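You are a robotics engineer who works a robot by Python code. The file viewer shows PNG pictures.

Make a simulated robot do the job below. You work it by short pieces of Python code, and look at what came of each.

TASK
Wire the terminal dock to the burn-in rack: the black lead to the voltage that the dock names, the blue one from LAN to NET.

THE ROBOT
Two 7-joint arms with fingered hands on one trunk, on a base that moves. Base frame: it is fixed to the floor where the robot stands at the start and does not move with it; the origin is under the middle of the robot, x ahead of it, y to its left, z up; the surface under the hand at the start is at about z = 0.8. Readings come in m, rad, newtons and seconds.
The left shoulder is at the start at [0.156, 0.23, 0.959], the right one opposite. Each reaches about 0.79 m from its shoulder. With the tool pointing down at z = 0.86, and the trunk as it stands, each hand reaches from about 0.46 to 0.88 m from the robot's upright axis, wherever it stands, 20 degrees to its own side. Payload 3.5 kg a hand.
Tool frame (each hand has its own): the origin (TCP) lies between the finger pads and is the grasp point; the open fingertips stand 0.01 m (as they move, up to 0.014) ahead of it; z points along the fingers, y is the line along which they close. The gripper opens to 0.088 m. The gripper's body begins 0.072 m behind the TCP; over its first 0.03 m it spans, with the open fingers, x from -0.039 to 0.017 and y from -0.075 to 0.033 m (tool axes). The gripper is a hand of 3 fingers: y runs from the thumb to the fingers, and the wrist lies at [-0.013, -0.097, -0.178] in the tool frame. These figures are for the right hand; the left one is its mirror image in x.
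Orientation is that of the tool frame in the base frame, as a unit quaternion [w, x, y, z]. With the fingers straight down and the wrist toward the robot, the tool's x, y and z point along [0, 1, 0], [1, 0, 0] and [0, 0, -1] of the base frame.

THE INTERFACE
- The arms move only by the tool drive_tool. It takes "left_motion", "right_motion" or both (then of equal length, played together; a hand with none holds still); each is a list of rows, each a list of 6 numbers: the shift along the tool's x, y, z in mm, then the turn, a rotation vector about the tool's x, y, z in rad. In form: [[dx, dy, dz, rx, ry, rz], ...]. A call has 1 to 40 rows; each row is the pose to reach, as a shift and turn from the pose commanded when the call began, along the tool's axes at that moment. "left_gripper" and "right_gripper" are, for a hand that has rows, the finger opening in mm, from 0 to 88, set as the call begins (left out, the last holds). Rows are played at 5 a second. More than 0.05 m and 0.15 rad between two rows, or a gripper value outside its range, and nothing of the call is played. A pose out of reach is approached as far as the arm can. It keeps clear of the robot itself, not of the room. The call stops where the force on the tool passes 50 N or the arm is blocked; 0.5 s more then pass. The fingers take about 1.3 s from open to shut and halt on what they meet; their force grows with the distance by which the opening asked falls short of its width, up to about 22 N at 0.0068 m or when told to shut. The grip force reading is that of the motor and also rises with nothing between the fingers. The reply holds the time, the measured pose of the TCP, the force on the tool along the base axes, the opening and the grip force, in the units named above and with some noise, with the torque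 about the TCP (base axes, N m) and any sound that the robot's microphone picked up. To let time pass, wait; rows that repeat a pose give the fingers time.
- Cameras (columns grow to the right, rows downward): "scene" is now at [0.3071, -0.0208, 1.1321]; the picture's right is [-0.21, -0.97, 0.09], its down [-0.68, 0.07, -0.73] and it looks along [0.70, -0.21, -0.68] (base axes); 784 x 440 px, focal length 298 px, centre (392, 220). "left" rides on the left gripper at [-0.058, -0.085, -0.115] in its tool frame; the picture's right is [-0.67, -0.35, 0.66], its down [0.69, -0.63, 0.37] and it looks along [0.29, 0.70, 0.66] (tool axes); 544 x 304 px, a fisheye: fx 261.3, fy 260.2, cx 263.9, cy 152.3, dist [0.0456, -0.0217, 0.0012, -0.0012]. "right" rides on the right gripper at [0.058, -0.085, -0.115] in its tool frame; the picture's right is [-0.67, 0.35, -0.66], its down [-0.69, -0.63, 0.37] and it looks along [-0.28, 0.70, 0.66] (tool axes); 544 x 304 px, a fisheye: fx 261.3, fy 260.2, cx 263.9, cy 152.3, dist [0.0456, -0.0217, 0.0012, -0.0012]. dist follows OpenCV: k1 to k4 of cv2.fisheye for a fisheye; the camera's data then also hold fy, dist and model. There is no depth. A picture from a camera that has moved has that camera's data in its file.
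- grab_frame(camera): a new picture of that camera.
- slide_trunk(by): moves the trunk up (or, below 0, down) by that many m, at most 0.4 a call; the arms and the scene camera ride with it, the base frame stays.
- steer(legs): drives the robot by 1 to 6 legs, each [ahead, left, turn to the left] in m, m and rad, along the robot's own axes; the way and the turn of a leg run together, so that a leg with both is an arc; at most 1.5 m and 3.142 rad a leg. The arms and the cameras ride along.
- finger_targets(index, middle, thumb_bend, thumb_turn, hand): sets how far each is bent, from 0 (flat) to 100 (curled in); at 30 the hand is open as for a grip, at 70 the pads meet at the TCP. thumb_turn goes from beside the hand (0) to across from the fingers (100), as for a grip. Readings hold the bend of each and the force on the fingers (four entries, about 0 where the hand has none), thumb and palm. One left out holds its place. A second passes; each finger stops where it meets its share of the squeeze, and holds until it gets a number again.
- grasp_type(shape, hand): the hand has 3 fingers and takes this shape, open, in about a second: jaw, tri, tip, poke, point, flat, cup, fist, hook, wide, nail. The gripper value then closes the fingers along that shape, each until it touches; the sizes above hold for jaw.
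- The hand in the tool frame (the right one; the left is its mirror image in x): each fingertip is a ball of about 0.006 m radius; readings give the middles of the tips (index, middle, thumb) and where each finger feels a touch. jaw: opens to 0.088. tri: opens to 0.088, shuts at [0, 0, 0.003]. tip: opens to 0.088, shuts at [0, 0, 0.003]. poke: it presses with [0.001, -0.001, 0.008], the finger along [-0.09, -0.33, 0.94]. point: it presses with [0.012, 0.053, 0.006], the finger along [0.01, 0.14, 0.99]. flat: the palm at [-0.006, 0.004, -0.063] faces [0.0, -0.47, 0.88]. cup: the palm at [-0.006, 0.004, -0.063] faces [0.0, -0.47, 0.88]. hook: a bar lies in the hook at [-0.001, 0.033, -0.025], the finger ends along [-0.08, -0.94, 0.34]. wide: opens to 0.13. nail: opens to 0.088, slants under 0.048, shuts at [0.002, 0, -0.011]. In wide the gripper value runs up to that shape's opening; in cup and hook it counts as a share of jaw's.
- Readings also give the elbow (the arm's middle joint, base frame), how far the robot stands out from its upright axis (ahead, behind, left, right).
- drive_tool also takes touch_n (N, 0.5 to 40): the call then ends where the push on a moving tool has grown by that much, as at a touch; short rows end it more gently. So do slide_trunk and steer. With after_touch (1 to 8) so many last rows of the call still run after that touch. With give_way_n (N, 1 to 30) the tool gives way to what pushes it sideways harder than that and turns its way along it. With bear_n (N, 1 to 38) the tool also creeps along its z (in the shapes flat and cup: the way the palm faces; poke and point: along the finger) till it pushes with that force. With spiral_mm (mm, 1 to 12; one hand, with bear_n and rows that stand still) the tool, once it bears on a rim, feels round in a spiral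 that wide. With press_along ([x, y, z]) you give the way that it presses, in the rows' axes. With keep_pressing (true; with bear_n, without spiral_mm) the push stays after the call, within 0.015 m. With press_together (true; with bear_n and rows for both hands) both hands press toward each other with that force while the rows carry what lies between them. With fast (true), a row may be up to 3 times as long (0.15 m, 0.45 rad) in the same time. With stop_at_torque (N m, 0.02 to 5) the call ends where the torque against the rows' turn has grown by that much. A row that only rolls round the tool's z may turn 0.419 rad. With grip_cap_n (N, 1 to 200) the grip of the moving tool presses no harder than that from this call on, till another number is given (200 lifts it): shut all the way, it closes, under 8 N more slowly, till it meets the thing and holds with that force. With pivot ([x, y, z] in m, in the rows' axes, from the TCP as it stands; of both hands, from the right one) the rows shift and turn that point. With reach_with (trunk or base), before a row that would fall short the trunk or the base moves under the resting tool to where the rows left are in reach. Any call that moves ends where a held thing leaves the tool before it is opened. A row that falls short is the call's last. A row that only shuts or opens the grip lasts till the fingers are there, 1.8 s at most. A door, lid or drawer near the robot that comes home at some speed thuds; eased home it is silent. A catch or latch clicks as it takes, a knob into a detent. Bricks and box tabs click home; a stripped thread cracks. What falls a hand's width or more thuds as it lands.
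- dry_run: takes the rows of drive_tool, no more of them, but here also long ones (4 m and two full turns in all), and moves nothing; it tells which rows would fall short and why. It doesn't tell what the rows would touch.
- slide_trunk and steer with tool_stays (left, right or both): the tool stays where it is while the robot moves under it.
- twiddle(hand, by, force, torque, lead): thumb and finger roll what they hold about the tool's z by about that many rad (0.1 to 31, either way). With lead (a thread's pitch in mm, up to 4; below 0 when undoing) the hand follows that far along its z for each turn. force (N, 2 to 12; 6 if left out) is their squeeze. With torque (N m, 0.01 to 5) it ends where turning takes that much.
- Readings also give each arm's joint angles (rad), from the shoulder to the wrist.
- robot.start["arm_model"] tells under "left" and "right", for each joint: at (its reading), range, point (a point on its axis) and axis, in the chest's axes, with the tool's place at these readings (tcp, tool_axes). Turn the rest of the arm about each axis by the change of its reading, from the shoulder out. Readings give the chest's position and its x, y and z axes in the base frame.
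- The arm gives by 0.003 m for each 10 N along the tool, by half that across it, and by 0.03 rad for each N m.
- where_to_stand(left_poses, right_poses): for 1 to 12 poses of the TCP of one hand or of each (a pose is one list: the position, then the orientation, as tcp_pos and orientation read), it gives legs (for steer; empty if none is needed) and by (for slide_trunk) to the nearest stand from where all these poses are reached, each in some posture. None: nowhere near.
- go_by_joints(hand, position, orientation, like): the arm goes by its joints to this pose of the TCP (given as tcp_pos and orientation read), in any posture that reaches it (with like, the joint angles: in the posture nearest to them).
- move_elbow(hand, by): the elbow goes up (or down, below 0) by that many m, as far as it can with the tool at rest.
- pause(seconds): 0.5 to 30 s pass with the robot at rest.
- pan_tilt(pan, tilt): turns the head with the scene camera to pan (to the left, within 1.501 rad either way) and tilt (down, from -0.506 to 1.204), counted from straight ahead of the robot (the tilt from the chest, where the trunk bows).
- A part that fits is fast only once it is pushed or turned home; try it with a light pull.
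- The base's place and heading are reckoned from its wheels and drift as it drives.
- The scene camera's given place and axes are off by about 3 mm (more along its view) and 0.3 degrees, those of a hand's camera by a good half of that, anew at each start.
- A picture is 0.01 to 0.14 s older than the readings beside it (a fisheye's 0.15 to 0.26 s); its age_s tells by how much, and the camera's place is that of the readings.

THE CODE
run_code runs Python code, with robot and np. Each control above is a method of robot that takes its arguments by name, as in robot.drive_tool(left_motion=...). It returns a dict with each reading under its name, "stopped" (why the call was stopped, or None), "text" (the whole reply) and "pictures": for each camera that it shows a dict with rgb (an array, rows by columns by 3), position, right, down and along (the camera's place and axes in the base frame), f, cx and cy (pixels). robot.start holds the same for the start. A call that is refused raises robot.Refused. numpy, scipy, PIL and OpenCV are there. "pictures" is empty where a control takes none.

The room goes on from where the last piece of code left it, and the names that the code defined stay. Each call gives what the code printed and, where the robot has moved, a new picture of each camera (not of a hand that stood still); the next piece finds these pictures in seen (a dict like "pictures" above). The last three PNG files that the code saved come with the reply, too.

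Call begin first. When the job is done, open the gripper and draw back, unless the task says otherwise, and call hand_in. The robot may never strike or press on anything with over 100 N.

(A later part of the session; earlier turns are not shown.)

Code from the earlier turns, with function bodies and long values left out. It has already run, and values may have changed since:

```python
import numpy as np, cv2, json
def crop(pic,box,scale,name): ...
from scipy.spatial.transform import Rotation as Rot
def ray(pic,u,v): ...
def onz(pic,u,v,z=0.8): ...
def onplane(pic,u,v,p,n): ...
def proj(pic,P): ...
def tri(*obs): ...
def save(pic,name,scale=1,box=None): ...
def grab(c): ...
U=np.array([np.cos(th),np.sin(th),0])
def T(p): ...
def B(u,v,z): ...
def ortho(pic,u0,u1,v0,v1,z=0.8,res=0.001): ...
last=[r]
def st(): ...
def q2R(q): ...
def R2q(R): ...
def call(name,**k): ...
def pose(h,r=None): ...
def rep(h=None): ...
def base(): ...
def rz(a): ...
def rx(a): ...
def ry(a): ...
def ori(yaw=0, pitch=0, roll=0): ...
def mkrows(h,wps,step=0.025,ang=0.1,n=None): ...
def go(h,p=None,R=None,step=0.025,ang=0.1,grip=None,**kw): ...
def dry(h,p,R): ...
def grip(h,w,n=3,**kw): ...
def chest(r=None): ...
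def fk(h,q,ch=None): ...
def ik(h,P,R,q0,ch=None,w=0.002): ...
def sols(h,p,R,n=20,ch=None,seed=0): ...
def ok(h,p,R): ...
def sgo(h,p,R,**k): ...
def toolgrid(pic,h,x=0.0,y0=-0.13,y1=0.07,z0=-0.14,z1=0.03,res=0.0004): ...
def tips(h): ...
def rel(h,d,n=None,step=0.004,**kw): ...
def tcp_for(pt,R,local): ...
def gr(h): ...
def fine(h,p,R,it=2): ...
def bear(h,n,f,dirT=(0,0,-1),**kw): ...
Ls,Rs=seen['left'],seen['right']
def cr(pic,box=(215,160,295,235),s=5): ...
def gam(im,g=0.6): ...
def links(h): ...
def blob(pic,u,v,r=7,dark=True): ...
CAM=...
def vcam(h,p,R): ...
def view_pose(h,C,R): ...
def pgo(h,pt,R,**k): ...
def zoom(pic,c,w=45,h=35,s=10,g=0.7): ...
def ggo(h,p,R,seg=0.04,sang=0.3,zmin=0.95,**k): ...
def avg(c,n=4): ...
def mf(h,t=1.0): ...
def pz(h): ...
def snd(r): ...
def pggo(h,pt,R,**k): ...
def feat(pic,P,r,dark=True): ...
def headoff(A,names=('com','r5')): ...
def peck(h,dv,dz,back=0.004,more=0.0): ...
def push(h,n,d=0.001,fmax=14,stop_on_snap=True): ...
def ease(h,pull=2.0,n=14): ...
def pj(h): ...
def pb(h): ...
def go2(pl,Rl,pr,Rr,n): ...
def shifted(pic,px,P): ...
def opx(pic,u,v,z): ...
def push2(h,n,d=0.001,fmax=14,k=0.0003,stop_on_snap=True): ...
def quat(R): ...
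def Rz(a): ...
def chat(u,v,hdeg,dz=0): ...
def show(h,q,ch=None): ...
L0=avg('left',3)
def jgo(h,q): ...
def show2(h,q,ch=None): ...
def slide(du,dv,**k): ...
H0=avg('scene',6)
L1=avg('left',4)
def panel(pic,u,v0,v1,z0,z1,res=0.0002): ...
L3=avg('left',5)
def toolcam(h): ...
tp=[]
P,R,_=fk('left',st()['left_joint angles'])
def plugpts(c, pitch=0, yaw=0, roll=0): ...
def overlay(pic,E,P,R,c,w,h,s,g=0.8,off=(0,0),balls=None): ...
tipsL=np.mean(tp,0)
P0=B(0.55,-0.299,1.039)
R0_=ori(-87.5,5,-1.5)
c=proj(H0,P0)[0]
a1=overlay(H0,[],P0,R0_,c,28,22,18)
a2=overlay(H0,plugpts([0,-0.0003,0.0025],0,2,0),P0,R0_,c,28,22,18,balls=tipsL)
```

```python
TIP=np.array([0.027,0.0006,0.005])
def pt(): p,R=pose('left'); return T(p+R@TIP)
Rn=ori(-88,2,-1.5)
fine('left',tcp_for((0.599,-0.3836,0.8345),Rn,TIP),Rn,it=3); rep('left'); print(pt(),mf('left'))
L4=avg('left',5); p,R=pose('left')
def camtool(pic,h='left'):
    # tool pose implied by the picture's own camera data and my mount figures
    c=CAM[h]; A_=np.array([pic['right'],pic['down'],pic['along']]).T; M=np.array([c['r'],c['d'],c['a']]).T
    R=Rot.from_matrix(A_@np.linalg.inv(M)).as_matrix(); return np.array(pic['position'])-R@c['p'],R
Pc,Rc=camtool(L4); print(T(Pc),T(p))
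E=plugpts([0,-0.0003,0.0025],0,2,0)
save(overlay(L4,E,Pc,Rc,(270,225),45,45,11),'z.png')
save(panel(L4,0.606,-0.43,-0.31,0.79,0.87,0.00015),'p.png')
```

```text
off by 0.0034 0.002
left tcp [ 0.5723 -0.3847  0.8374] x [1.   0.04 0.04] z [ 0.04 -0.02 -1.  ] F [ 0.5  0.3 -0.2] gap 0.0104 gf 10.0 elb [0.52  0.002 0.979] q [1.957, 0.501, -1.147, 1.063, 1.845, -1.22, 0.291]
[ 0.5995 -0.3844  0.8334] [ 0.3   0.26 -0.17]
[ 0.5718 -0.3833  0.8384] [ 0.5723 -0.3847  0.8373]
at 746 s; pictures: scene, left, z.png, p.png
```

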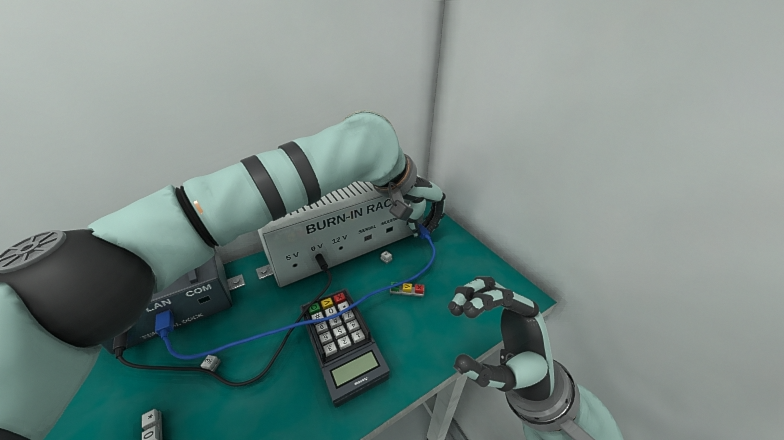

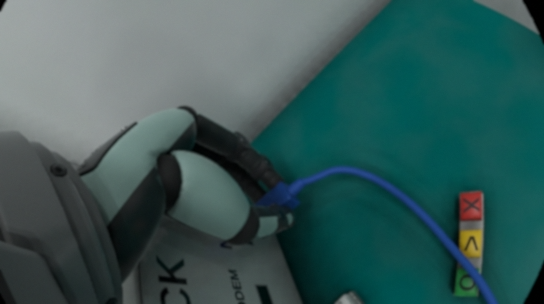

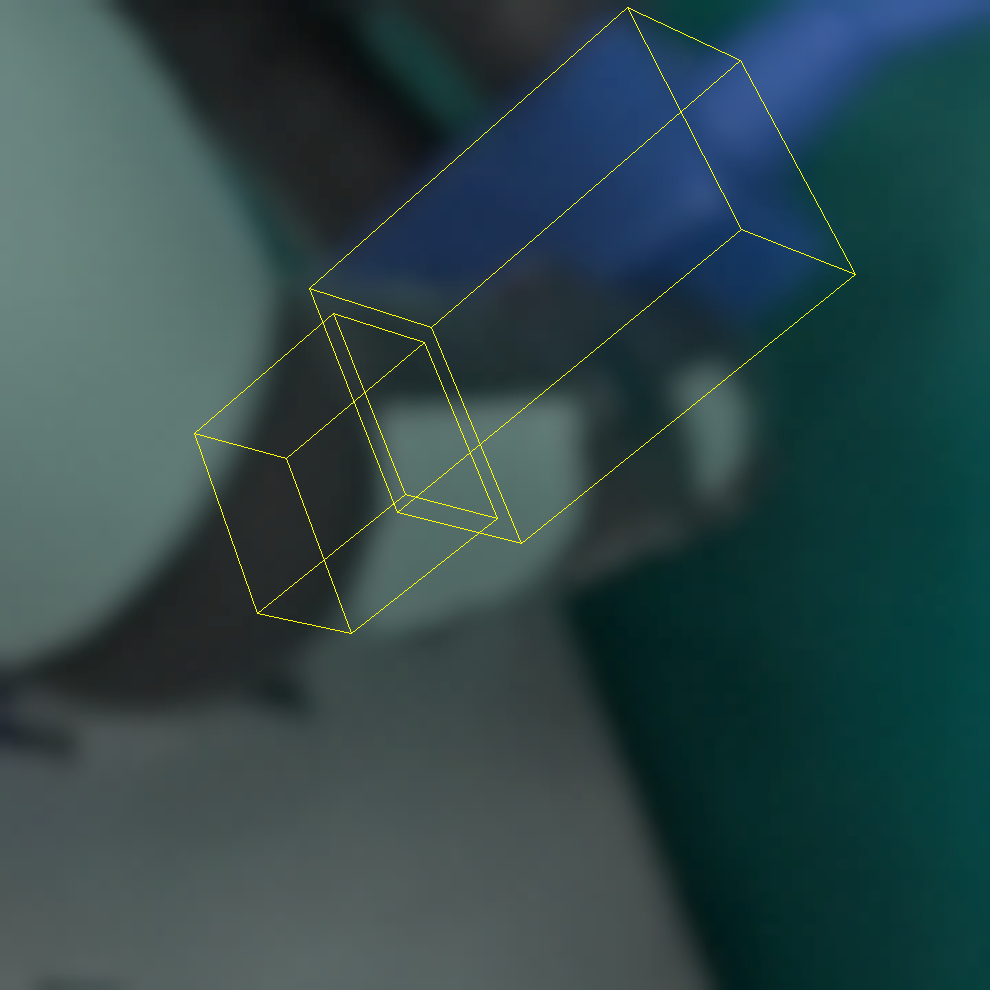

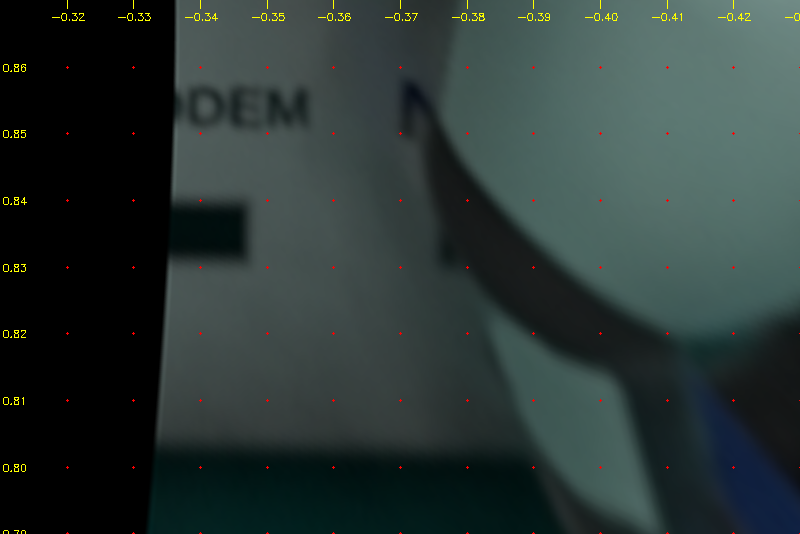

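```python
rel('left',(0.0,0.0022,0.0003),n=2); print(mf('left'),pt())
L5=avg('left',6); Pc,Rc=camtool(L5)
E=plugpts([0,0.0001,0.0022],1.0,2.5,0)
Rp=Rot.from_euler('ZYX',[2.5,1.0,0],degrees=True).as_matrix(); tipc=np.array([0,0.0001,0.0022])+Rp@[0.027,0,0]
print('tip in camera frame',T(Pc+Rc@tipc),'axis',T(Rc@Rp@[1,0,0]))
save(overlay(L5,E,Pc,Rc,(275,215),45,40,11),'z.png')
save(panel(L5,0.606,-0.43,-0.31,0.79,0.87,0.00015),'p.png')
```

```text
[ 0.04 -0.12  0.12] [ 0.5994 -0.3829  0.8345]
tip in camera frame [ 0.5977 -0.3823  0.8388] axis [ 0.9986 -0.0035  0.0534]
at 748 s; pictures: scene, z.png, p.png
```

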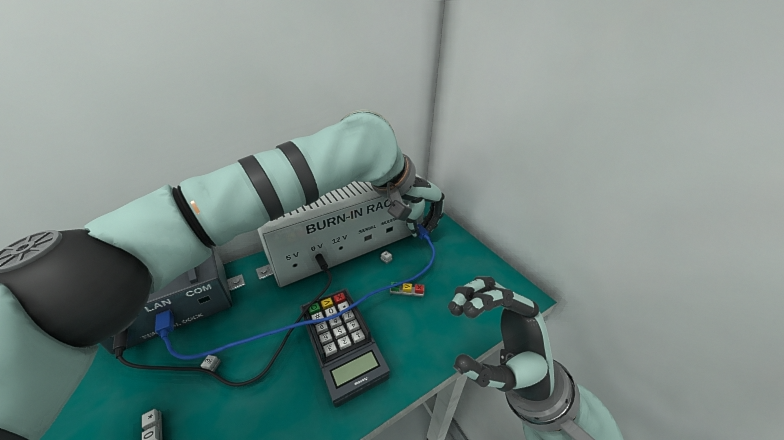

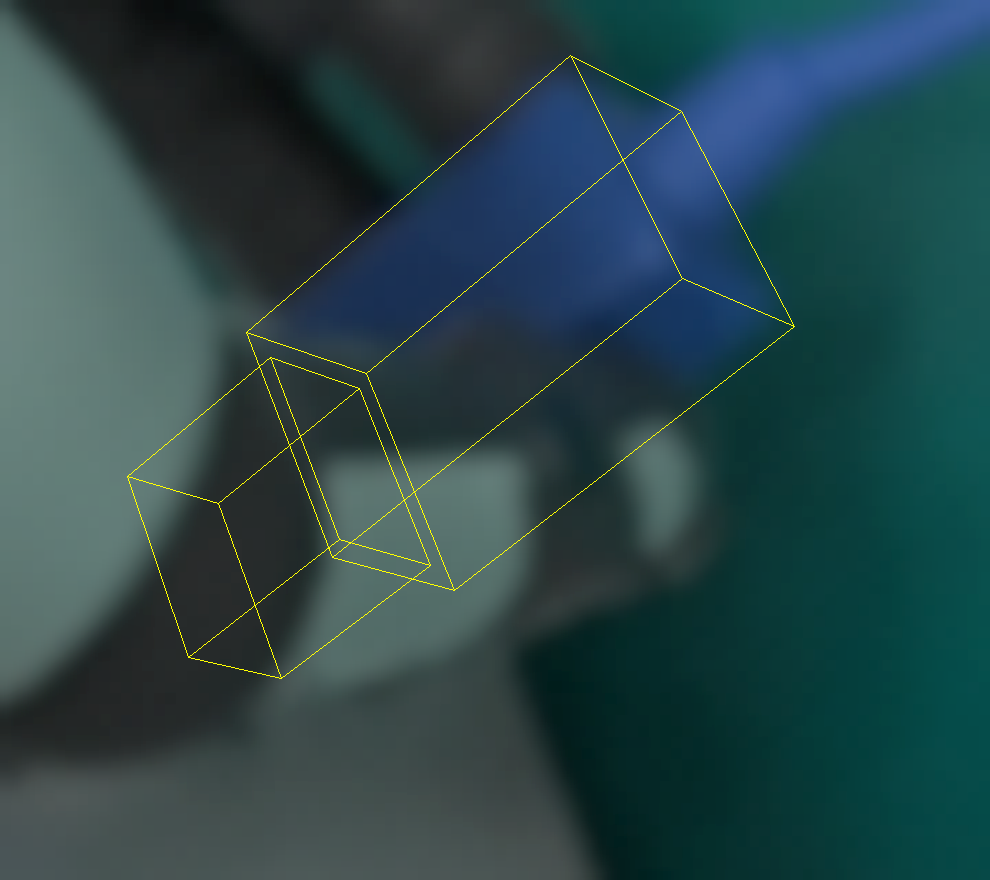

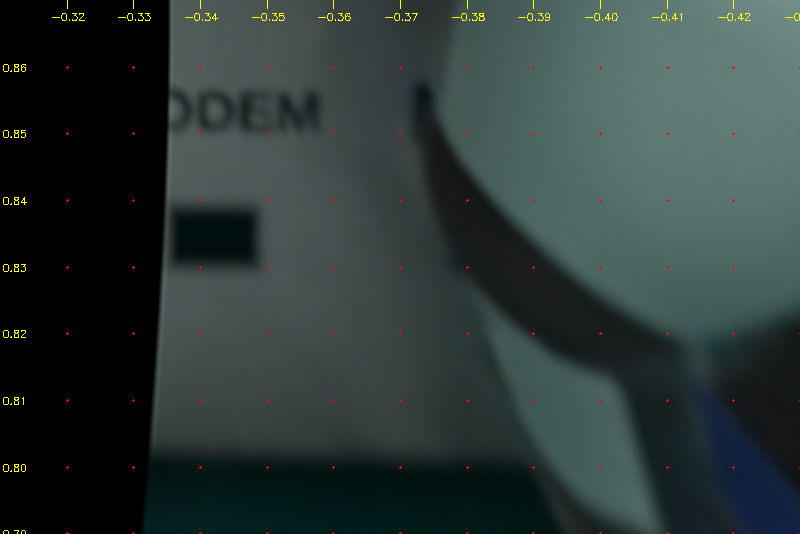

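```python
rel('left',(0.0,0.0008,-0.0008),n=1); F0=mf('left'); print(F0,pt())
r=rel('left',(0.014,0,0),step=0.0007,touch_n=3); snd(r); print(pt(),mf('left')-F0,st()['left_finger forces'],st()['left_touch'])
L6=avg('left',4); Pc,Rc=camtool(L6)
save(overlay(L6,E,Pc,Rc,(275,215),45,40,11),'z.png')
save(panel(L6,0.606,-0.43,-0.31,0.79,0.87,0.00015),'p.png')
```

```text
[-0.08  0.08 -0.08] [ 0.5995 -0.3825  0.8339]
STOPPED drive_tool stopped in row 9 (left hand): the force on the tool changed by as much as was asked; the commanded pose now lies on the row's line, as far along as the tool got
[ 0.6052 -0.3831  0.8341] [-1.92  1.27  0.5 ] [4.9, 3.6, 0.1, 0.1, 9.9, 0.0] [[-0.0053, 0.0079, 0.003], [0.0098, 0.0071, 0.0032], [0.0011, -0.0065, 0.002]]
at 753 s; pictures: scene, left, z.png, p.png
```

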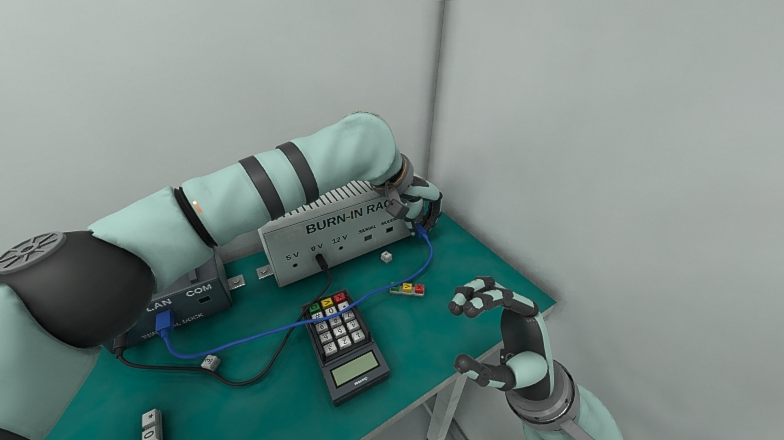

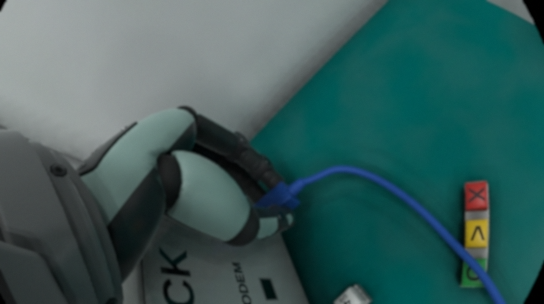

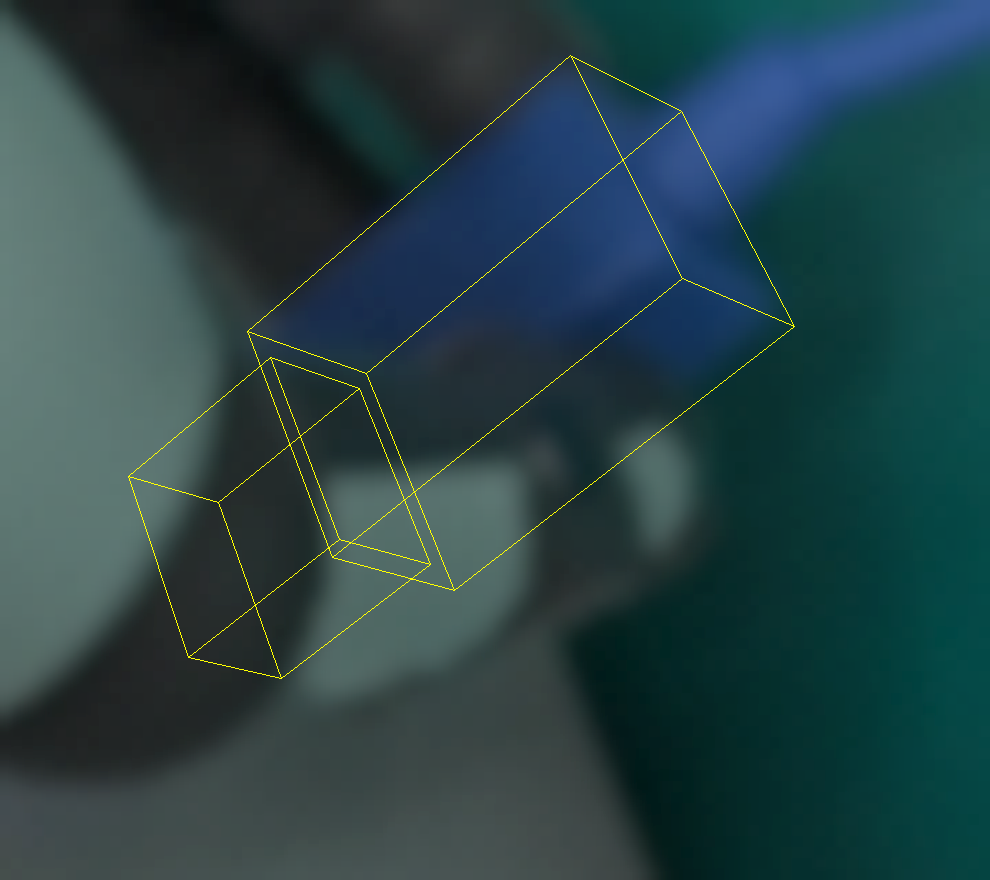

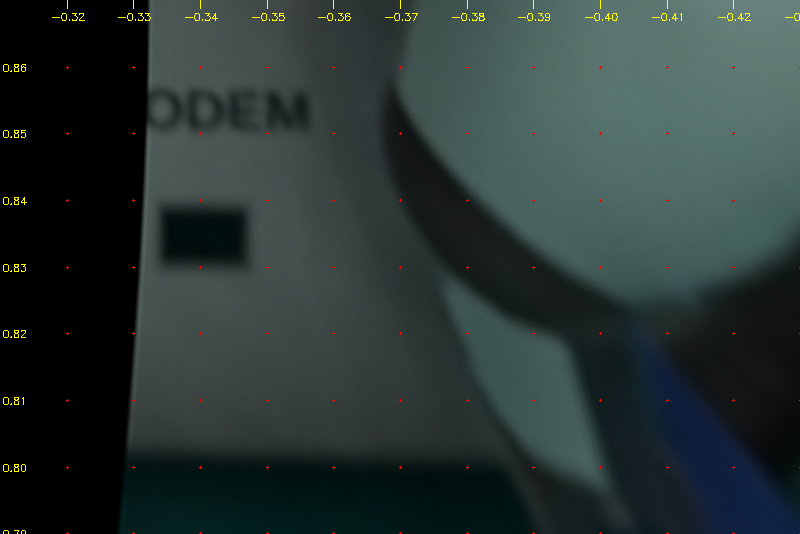

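```python
r=grip('left',0,n=3,grip_cap_n=18); snd(r); print(pt(),mf('left')-F0,st()['left_finger forces'])
def push3(n,d=0.001,fmax=9,k=0.0004):
    h='left'; F=mf(h,0.6)-F0
    for i in range(n):
        lat=np.clip(F[1:]*k,-0.0007,0.0007)*(np.abs(F[1:])>0.6)
        r=rel(h,(d,lat[0],lat[1]),n=2);snd(r); heard='heard' in r['text']
        F=mf(h,0.6)-F0; snd(st()); heard|='heard' in st()['text']
        print(i,pt(),F,st()[h+'_finger forces'],st()['left_moment'])
        if F[0]<-fmax or heard: break
push3(6,d=0.0008,fmax=7)
```

```text
[ 0.605  -0.3834  0.8336] [-1.47  1.29  0.23] [9.0, 6.1, 0.0, 0.0, 17.0, 0.0]
0 [ 0.6053 -0.3828  0.8338] [-2.    0.52  0.16] [9.3, 6.4, 0.0, 0.1, 16.6, 0.0] [0.03, 0.01, 0.01]
1 [ 0.6057 -0.3824  0.8334] [-2.8   0.67  0.36] [9.3, 6.4, 0.1, 0.0, 16.5, 0.0] [0.01, 0.01, 0.0]
2 [ 0.6068 -0.3831  0.8337] [-3.12  0.01  0.75] [10.0, 6.1, 0.0, 0.1, 16.7, 0.0] [0.0, -0.01, -0.02]
3 [ 0.6068 -0.383   0.8336] [-4.86  0.03  0.52] [10.0, 6.3, 0.0, 0.0, 16.9, 0.1] [-0.03, 0.0, -0.02]
4 [ 0.6064 -0.3818  0.8342] [-7.24  1.19  0.62] [9.9, 5.7, 0.0, 0.0, 17.4, 0.0] [0.0, -0.03, 0.0]
at 761 s; pictures: scene
```

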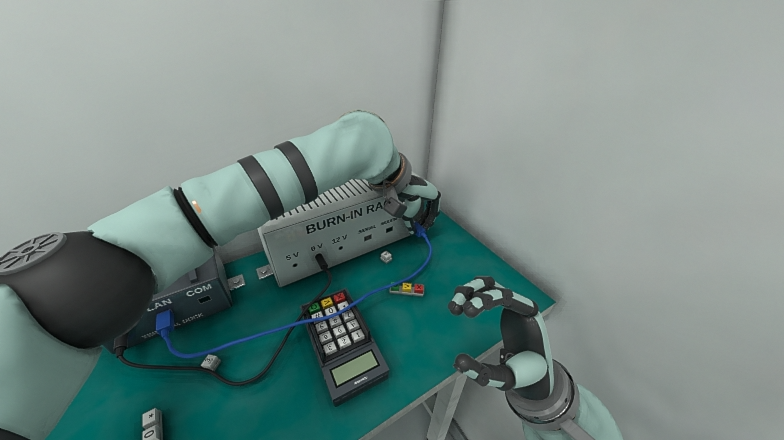

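```python
L7=avg('left',4)
rel('left',(-0.004,0,0),n=3); print(pt(),mf('left')-F0)
L8=avg('left',5)
ims=[]
for L in (L7,L8):
    Pc,Rc=camtool(L); print('tip',T(Pc+Rc@tipc)); ims.append(overlay(L,E,Pc,Rc,(275,210),40,35,8))
    print('modem',T(onplane(L,*feat(L,(0.606,-0.341,0.8345),11),B(0.606,0,0),U)))
save(np.hstack(ims),'z.png')
```

```text
[ 0.6043 -0.3826  0.8337] [2.37 1.28 0.31]
tip [ 0.605  -0.3817  0.8385]
modem [ 0.606  -0.3417  0.8347]
tip [ 0.6031 -0.3825  0.8372]
modem [ 0.606  -0.3427  0.8338]
at 764 s; pictures: scene, z.png
```

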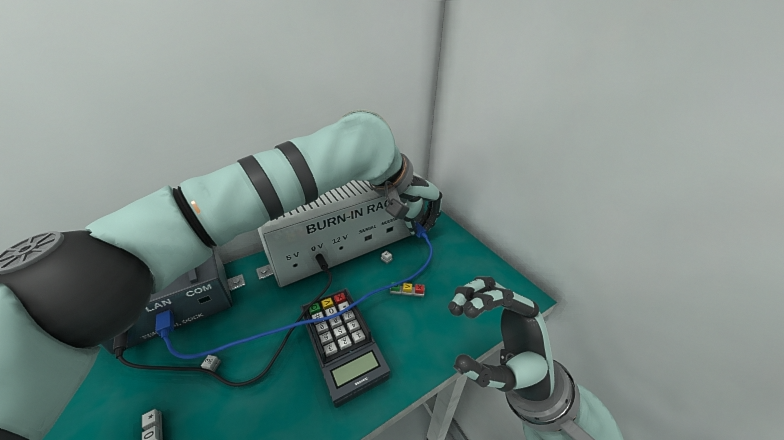

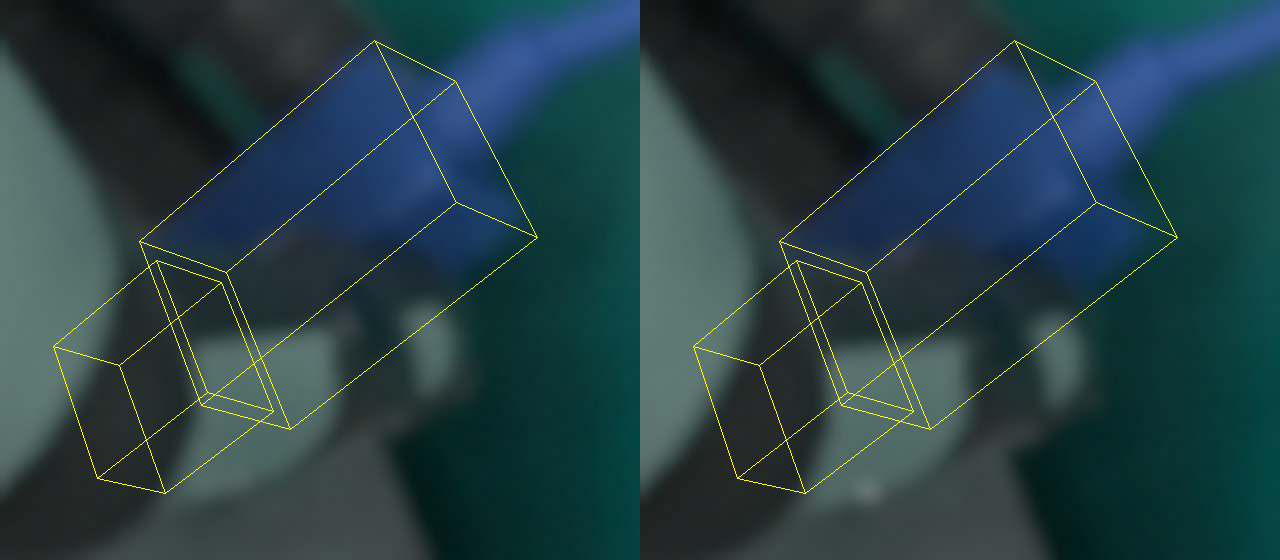

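```python
rel('left',(0.002,0.0006,0.0002),n=2); print(pt(),mf('left')-F0)
push3(8,d=0.0009,fmax=12.5)
```

```text
[ 0.6055 -0.3819  0.8352] [-3.68  0.15 -0.41]
0 [ 0.606  -0.3813  0.8342] [-4.59 -0.16  0.11] [9.6, 6.9, 0.1, 0.1, 16.4, 0.0] [0.0, 0.06, 0.03]
1 [ 0.6066 -0.381   0.8336] [-4.5  -0.07  0.84] [9.4, 7.0, 0.1, 0.1, 16.6, 0.0] [-0.03, 0.01, 0.02]
2 [ 0.6066 -0.3821  0.8338] [-6.48  0.5   0.63] [9.4, 6.4, 0.0, 0.0, 16.7, 0.0] [-0.04, 0.04, -0.02]
3 [ 0.6091 -0.3806  0.8342] [-4.21 -0.2   0.39] [9.7, 6.3, 0.0, 0.1, 16.3, 0.0] [-0.02, 0.04, 0.0]
4 [ 0.6091 -0.3806  0.8342] [-4.37 -0.1   0.27] [9.7, 6.3, 0.0, 0.0, 16.3, 0.0] [0.03, 0.02, 0.0]
5 [ 0.6097 -0.382   0.8342] [-6.68  1.12  1.31] [9.6, 6.0, 0.0, 0.0, 16.8, 0.0] [0.03, 0.02, 0.03]
6 [ 0.6105 -0.3811  0.8347] [-5.26 -1.41  0.89] [9.7, 7.2, 0.0, 0.1, 15.8, 0.1] [0.01, 0.02, -0.07]
7 [ 0.6109 -0.381   0.8348] [-7.38 -0.19 -0.25] [9.5, 6.6, 0.0, 0.0, 16.1, 0.1] [0.02, 0.08, -0.03]
at 776 s; pictures: scene, left
```

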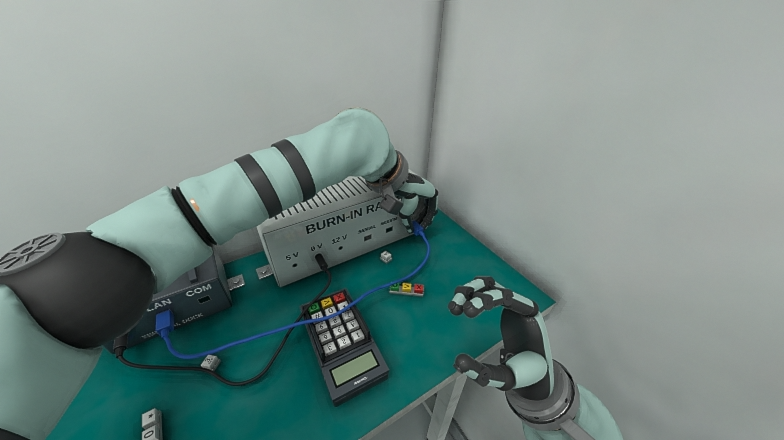

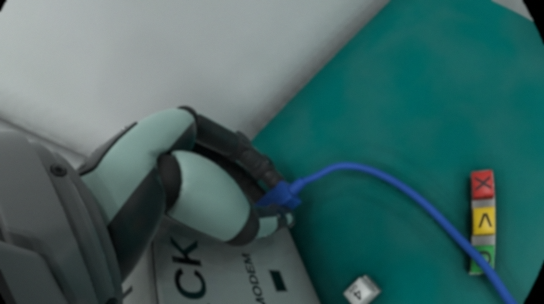

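```python
for i in range(5):
    rel('left',(-0.0008,0,0),n=1); F=mf('left',0.6)-F0; print(pt(),F)
    if F[0]>-1.2: break
L9=avg('left',3)
r=grip('left',0,n=3,grip_cap_n=5); snd(r); print(mf('left')-F0,st()['left_finger forces'])
p,R=pose('left'); rv=Rot.from_matrix(R.T@(R@ry(4))).as_rotvec(); print(rv)
r=call('drive_tool',left_motion=[[0,0,0]+[float(x) for x in rv*(i+1)/6] for i in range(6)],pivot=[0.002,0,0.003]); snd(r)
rep('left'); print(mf('left')-F0,st()['left_finger forces'])
L10=avg('left',3); ims=[]
for L in (L9,L10):
    Pc,Rc=camtool(L); ims.append(overlay(L,E,Pc,Rc,(275,210),40,35,8))
save(np.hstack(ims),'z.png')
```

```text
[ 0.6109 -0.381   0.8348] [-6.89 -0.51 -0.44]
[ 0.6105 -0.381   0.835 ] [-4.27  0.72 -0.14]
[ 0.6115 -0.3815  0.834 ] [-3.19 -0.74  0.89]
[ 0.6113 -0.3817  0.8344] [-1.51  0.6   0.19]
[ 0.6114 -0.3818  0.8344] [-1.04  0.58  0.61]
[-0.76 -0.43  0.68] [2.3, 2.7, 0.1, 0.1, 4.5, 0.0]
[-0.      0.0698  0.    ]
left tcp [ 0.5823 -0.3812  0.8392] x [0.99 0.04 0.1 ] z [ 0.1  -0.03 -0.99] F [ 0.4 -0.5  0.8] gap 0.0124 gf 4.4 elb [0.523 0.007 0.98 ] q [1.953, 0.522, -1.15, 1.096, 1.782, -1.21, 0.295]
[ 0.31 -1.1   0.68] [2.5, 3.1, 0.0, 0.0, 4.2, 0.0]
at 786 s; pictures: scene, left, z.png
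```

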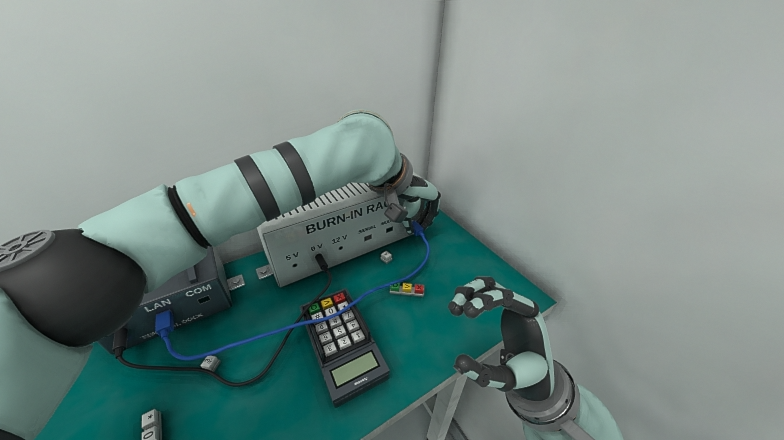

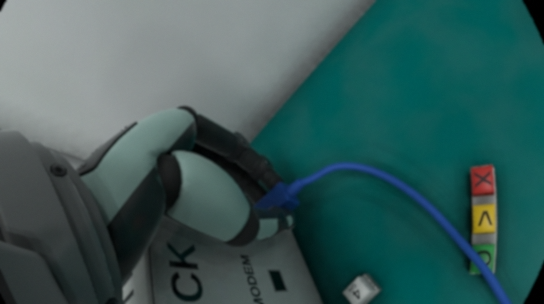

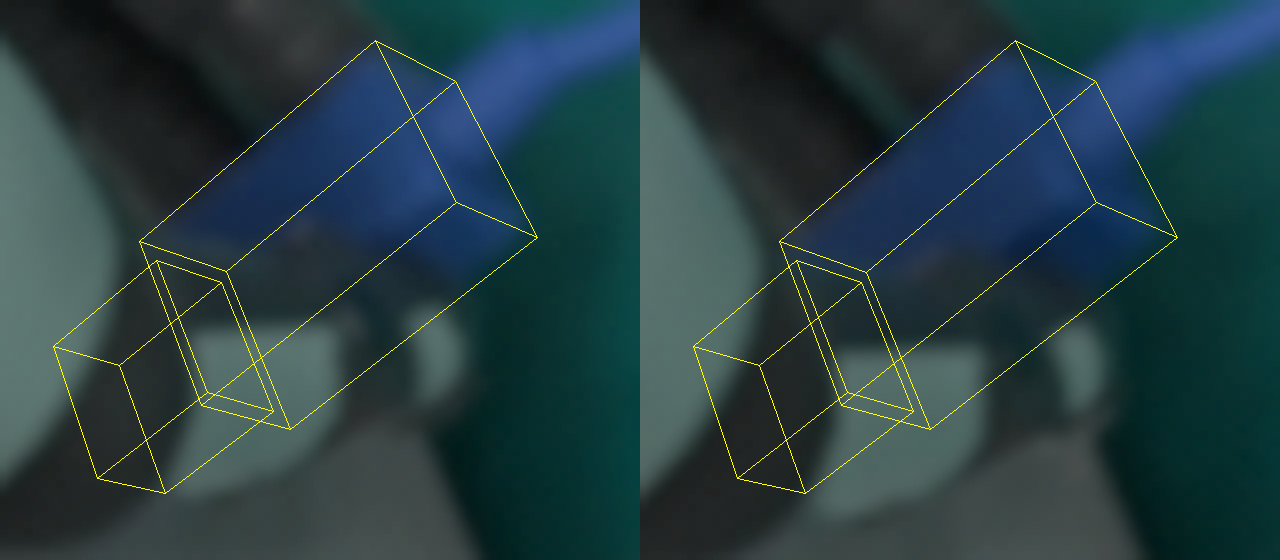

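```python
r=grip('left',0,n=4,grip_cap_n=18); snd(r); print(pb('left'),mf('left')-F0,st()['left_finger forces'])
push2('left',14,d=0.001,fmax=15,k=0.0004)
print(st()['left_touch'])
```

```text
[ 0.5825 -0.3806  0.834 ] [-0.56 -0.81  0.22] [10.8, 7.2, 0.0, 0.1, 17.3, 0.0]
0 [ 0.5829 -0.3814  0.8341] [-1.93 -0.6  -0.06] [10.6, 7.3, 0.0, 0.0, 17.5, 0.1]
1 [ 0.5831 -0.3814  0.8336] [-3.68  0.53  0.76] [10.7, 6.8, 0.1, 0.1, 17.9, 0.0]
2 [ 0.5834 -0.3815  0.834 ] [-4.7  -0.84 -0.68] [10.7, 7.0, 0.1, 0.0, 17.3, 0.0]
3 [ 0.5852 -0.3829  0.834 ] [-7.   -0.72  0.37] [10.6, 6.6, 0.1, 0.0, 17.2, 0.1]
4 [ 0.5856 -0.3829  0.8342] [-9.08 -0.57 -0.04] [10.3, 6.6, 0.0, 0.1, 17.0, 0.1]
5 [ 0.5867 -0.3819  0.8354] [-9.63  0.69 -0.36] [8.8, 6.6, 0.0, 0.1, 16.8, 0.0]
6 [ 0.5864 -0.381   0.8341] [-9.74  0.36 -0.67] [8.7, 6.9, 0.0, 0.0, 16.5, 0.1]
7 [ 0.587  -0.3826  0.8349] [-10.78   1.    -0.31] [8.6, 6.4, 0.1, 0.0, 16.9, 0.0]
8 [ 0.5874 -0.3823  0.8351] [-11.89  -0.53  -0.35] [8.8, 7.3, 0.1, 0.0, 16.3, 0.1]
9 [ 0.591  -0.3805  0.8346] [-11.76   1.46   0.32] [7.9, 8.1, 0.0, 0.0, 17.0, 0.1]
  >> heard: snap
10 [ 0.5915 -0.3803  0.8347] [-10.69   0.84   0.54] [8.4, 9.4, 0.0, 0.1, 16.2, 0.2]
[[-0.0064, 0.0062, 0.0031], [0.0101, 0.008, 0.0029], [-0.0007, -0.0089, 0.0027]]
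at 802 s; pictures: scene, left
```

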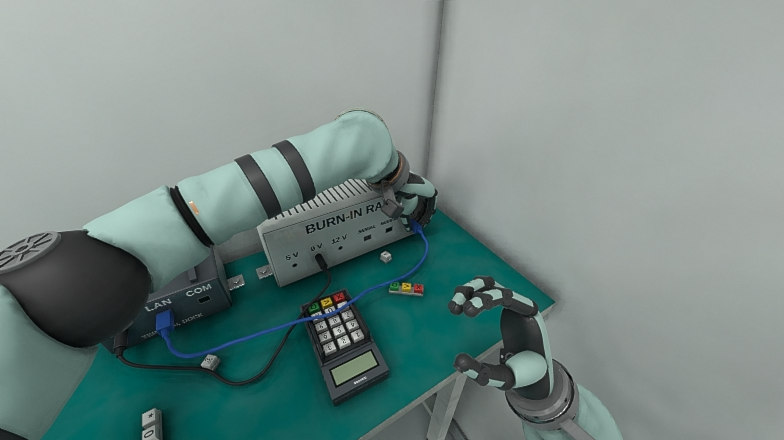

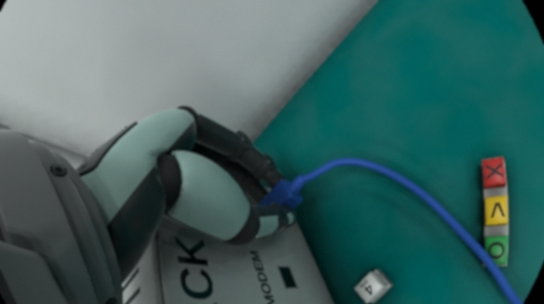

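```python
push2('left',3,d=0.0008,fmax=15.5,k=0.0004)
print('ease')
for i in range(16):
    r=rel('left',(-0.0009,0,0),n=2);snd(r)
    F=mf('left',0.6)-F0; snd(st()); print(i,pb('left'),F)
    if F[0]>3.0: break
rel('left',(0.0012,0,0),n=1); print(pb('left'),mf('left')-F0)
```

```text
0 [ 0.5915 -0.3818  0.8359] [-12.88   0.57   1.18] [9.2, 10.3, 0.0, 0.1, 16.9, 0.3]
1 [ 0.5917 -0.3818  0.8361] [-13.13  -0.01  -0.44] [9.2, 10.8, 0.1, 0.0, 16.9, 0.4]
2 [ 0.5921 -0.3818  0.8363] [-16.74   0.42  -1.03] [8.9, 11.7, 0.0, 0.0, 17.0, 0.8]
ease
0 [ 0.5919 -0.3817  0.8363] [-14.75   0.25  -0.64]
1 [ 0.5917 -0.3814  0.8362] [-11.74  -1.36  -0.3 ]
2 [ 0.5918 -0.3817  0.8363] [-12.68   1.19  -0.29]
3 [ 0.5914 -0.3813  0.8362] [-8.25 -0.96  0.16]
4 [ 0.5913 -0.3814  0.836 ] [-6.59 -0.05  2.36]
5 [ 0.5904 -0.3803  0.835 ] [-4.55 -1.19  0.69]
6 [ 0.5902 -0.3805  0.8349] [-3.33 -0.32  0.96]
7 [ 0.5902 -0.3807  0.8349] [-2.34  1.26  1.12]
8 [ 0.5888 -0.3811  0.8355] [ 1.65 -0.1   1.55]
9 [ 0.5876 -0.3806  0.8341] [ 4.1  -1.21  0.56]
[ 0.588  -0.3809  0.8343] [ 1.58  0.3  -0.07]
at 819 s; pictures: scene
```

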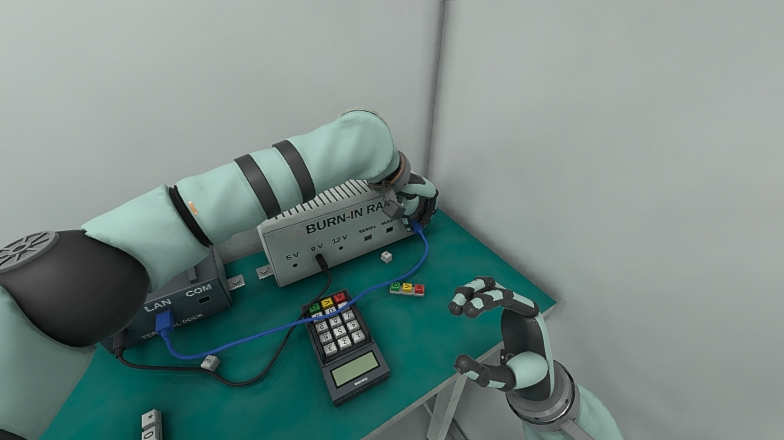

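```python
push2('left',9,d=0.001,fmax=12,k=0.0004)
for i in range(12):
    r=rel('left',(-0.0009,0,0),n=2);snd(r)
    F=mf('left',0.6)-F0; snd(st())
    if F[0]>-1.8: break
print(pb('left'),F)
r=grip('left',30,n=4,grip_cap_n=200); snd(r); rep('left'); print(st()['left_finger forces'])
r=rel('left',(-0.004,0,0.012),step=0.003,touch_n=4); snd(r); rep('left')
r=rel('left',(-0.014,0,0.035),step=0.006,touch_n=4); snd(r); rep('left')
L11=avg('left',4); save(L11,'l.png',2)
```

```text
0 [ 0.5892 -0.3809  0.8336] [-0.38 -0.45 -0.65] [8.4, 9.5, 0.1, 0.1, 16.1, 0.1]
1 [ 0.5893 -0.3809  0.8335] [-1.66 -0.79  1.48] [8.7, 10.1, 0.0, 0.0, 16.3, 0.0]
2 [ 0.5895 -0.3808  0.8342] [-4.54  0.66 -0.39] [8.5, 10.3, 0.1, 0.0, 16.4, 0.1]
3 [ 0.5895 -0.3809  0.8343] [-5.11  1.35 -0.74] [8.3, 10.6, 0.0, 0.0, 16.6, 0.1]
4 [ 0.59   -0.3808  0.8343] [-8.87 -0.42  0.43] [8.9, 12.3, 0.1, 0.0, 16.7, 0.5]
5 [ 0.5903 -0.3819  0.8345] [-12.04   1.37  -1.57] [8.6, 12.7, 0.0, 0.0, 17.3, 0.6]
[ 0.5903 -0.3812  0.8356] [0.79 0.61 1.54]
left tcp [ 0.5877 -0.38    0.84  ] x [0.99 0.04 0.1 ] z [ 0.1  -0.03 -0.99] F [-2.9 -1.5  0. ] gap 0.0326 gf 0.1 elb [0.524 0.001 0.976] q [1.95, 0.513, -1.133, 1.068, 1.787, -1.22, 0.267]
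[0.0, 2.4, 0.0, 0.1, 0.0, 0.0]
left tcp [ 0.5851 -0.3802  0.8528] x [0.99 0.04 0.1 ] z [ 0.1  -0.03 -0.99] F [ 0.3  0.3 -0.5] gap 0.0317 gf 0.0 elb [0.522 0.004 0.987] q [1.97, 0.518, -1.127, 1.077, 1.801, -1.244, 0.29]
left tcp [ 0.5703 -0.3812  0.8871] x [0.99 0.04 0.1 ] z [ 0.1  -0.03 -0.99] F [-0.1 -0.  -1.7] gap 0.0312 gf 0.0 elb [ 0.521 -0.001  1.004] q [2.03, 0.527, -1.115, 1.1, 1.843, -1.311, 0.351]
at 840 s; pictures: scene, left, l.png
```

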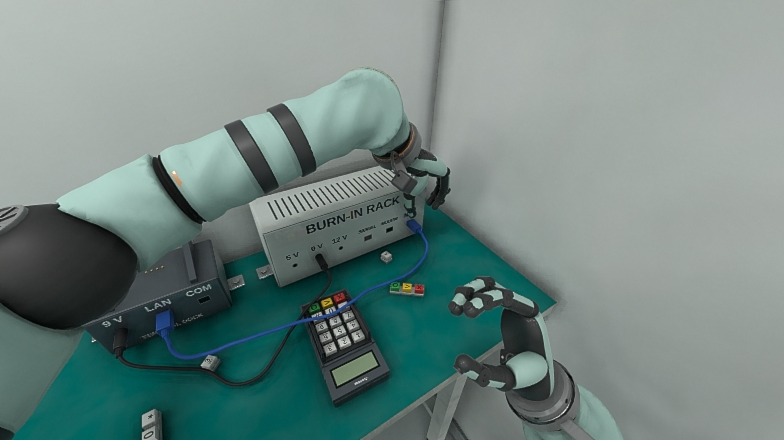

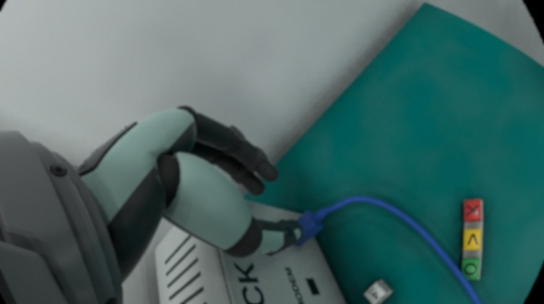

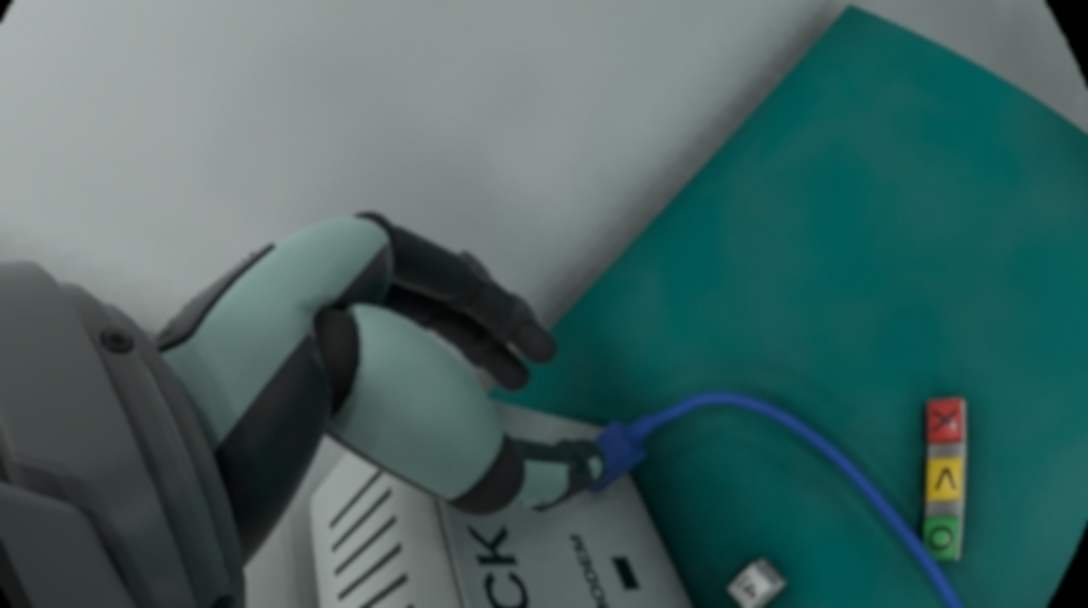

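```python
Rv=ori(-88,5,0)
ggo('left',(0.565,-0.35,0.95),Rv); La=avg('left',4)
ggo('left',(0.615,-0.33,0.955),Rv); Lb=avg('left',5); rep('left'); links('left')
save(np.hstack([zoom(La,opx(La,0.595,-0.384,0.836),40,32,8),zoom(Lb,opx(Lb,0.595,-0.384,0.836),40,32,8)]),'z.png')
save(np.hstack([gam(ortho(L,0.55,0.63,-0.42,-0.35,z=0.841,res=0.00012),0.7) for L in (La,Lb)]),'o.png')
```

```text
left tcp [ 0.614  -0.3284  0.9536] x [1.   0.03 0.09] z [ 0.09  0.01 -1.  ] F [ 0.5 -0.2  0.3] gap 0.0312 gf 0.1 elb [0.527 0.028 1.038] q [2.103, 0.644, -1.056, 1.03, 2.047, -1.506, 0.269]
left links [[np.float64(0.53), np.float64(0.03), np.float64(1.04)], [np.float64(0.57), np.float64(-0.05), np.float64(1.07)], [np.float64(0.6), np.float64(-0.23), np.float64(1.14)]] out [0.737, 0.252, 0.332, 0.301]
zoom origin 282 181 s 8
zoom origin 308 134 s 8
at 843 s; pictures: scene, left, z.png, o.png
```

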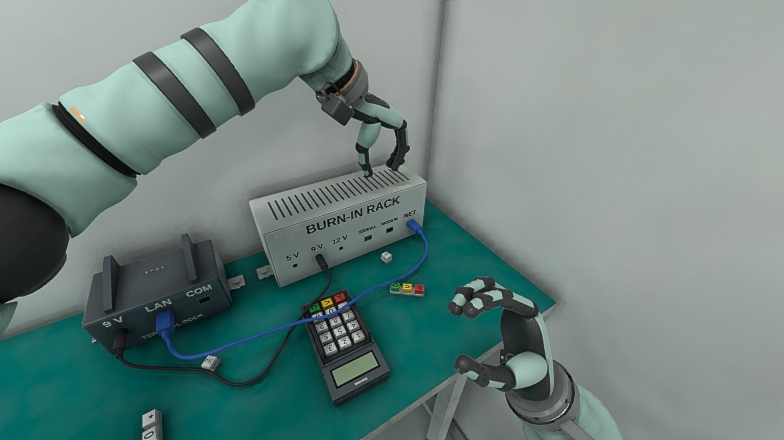

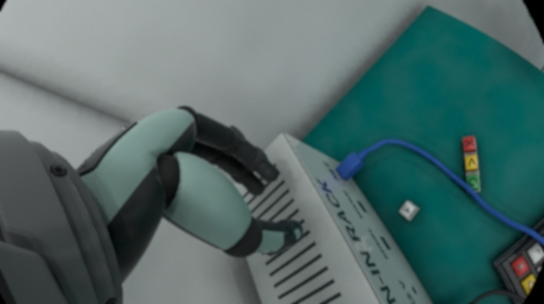

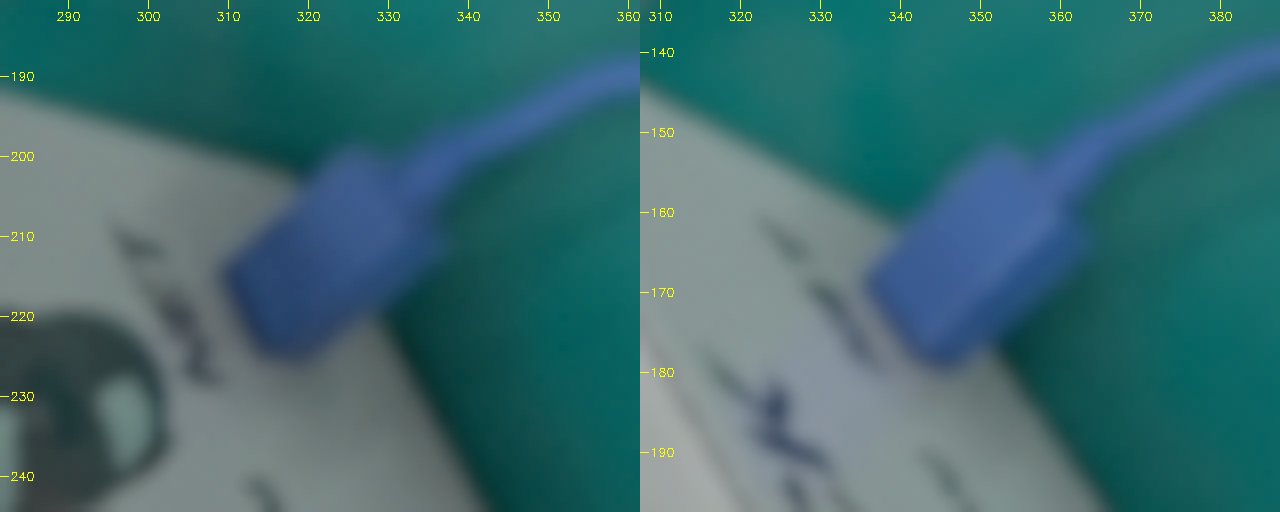

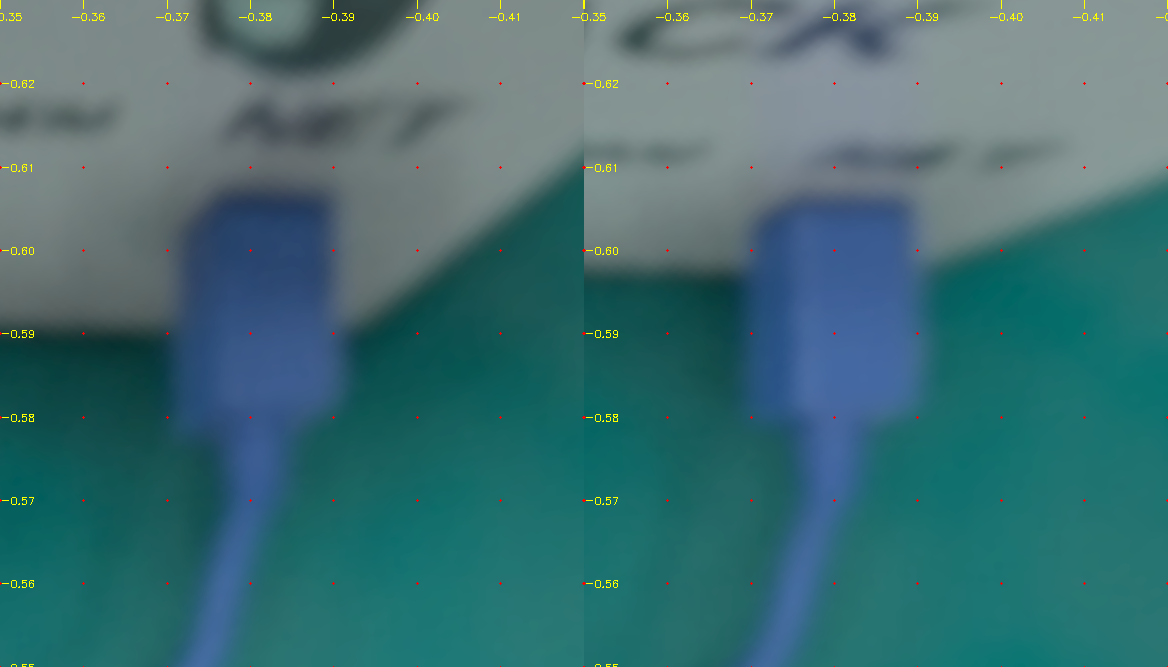

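```python
def lgo(p,R):
    p0,_=pose('left'); p0=T(p0); n=max(1,int(np.ceil(np.linalg.norm(np.array(p)-p0)/0.05)))
    for i in range(1,n+1):
        ggo('left',p0+(np.array(p)-p0)*i/n,R,seg=0.06,zmin=0.97)
        e=T(np.array(st()['left_elbow']))
        if e[0]>0.60: raise RuntimeError('elbow near back wall %s'%e)
lgo((0.605,-0.16,0.96),Rv); rep('left'); Lc=avg('left',5)
lgo((0.59,0.06,0.97),ori(-80,5,0)); rep('left'); Ld=avg('left',5)
save(np.hstack([gam(ortho(Lc,0.54,0.64,-0.26,-0.16,z=0.84,res=0.00016),0.6),gam(ortho(Ld,0.54,0.64,-0.04,0.06,z=0.84,res=0.00016),0.6)]),'o.png')
```

```text
off by 0.0042 0.008
left tcp [ 0.6051 -0.1621  0.959 ] x [1.   0.03 0.09] z [ 0.09  0.   -1.  ] F [-0.1 -0.1  0.8] gap 0.0312 gf 0.0 elb [0.549 0.202 1.038] q [1.96, 1.215, -0.995, 1.689, 2.206, -1.51, 0.386]
left tcp [0.5889 0.0598 0.9708] x [0.98 0.18 0.09] z [ 0.08  0.01 -1.  ] F [0.3 0.6 0. ] gap 0.0312 gf 0.0 elb [0.421 0.388 1.065] q [1.745, 2.0, -0.888, 2.033, 2.578, -1.403, 0.084]
at 852 s; pictures: scene, left, o.png
```

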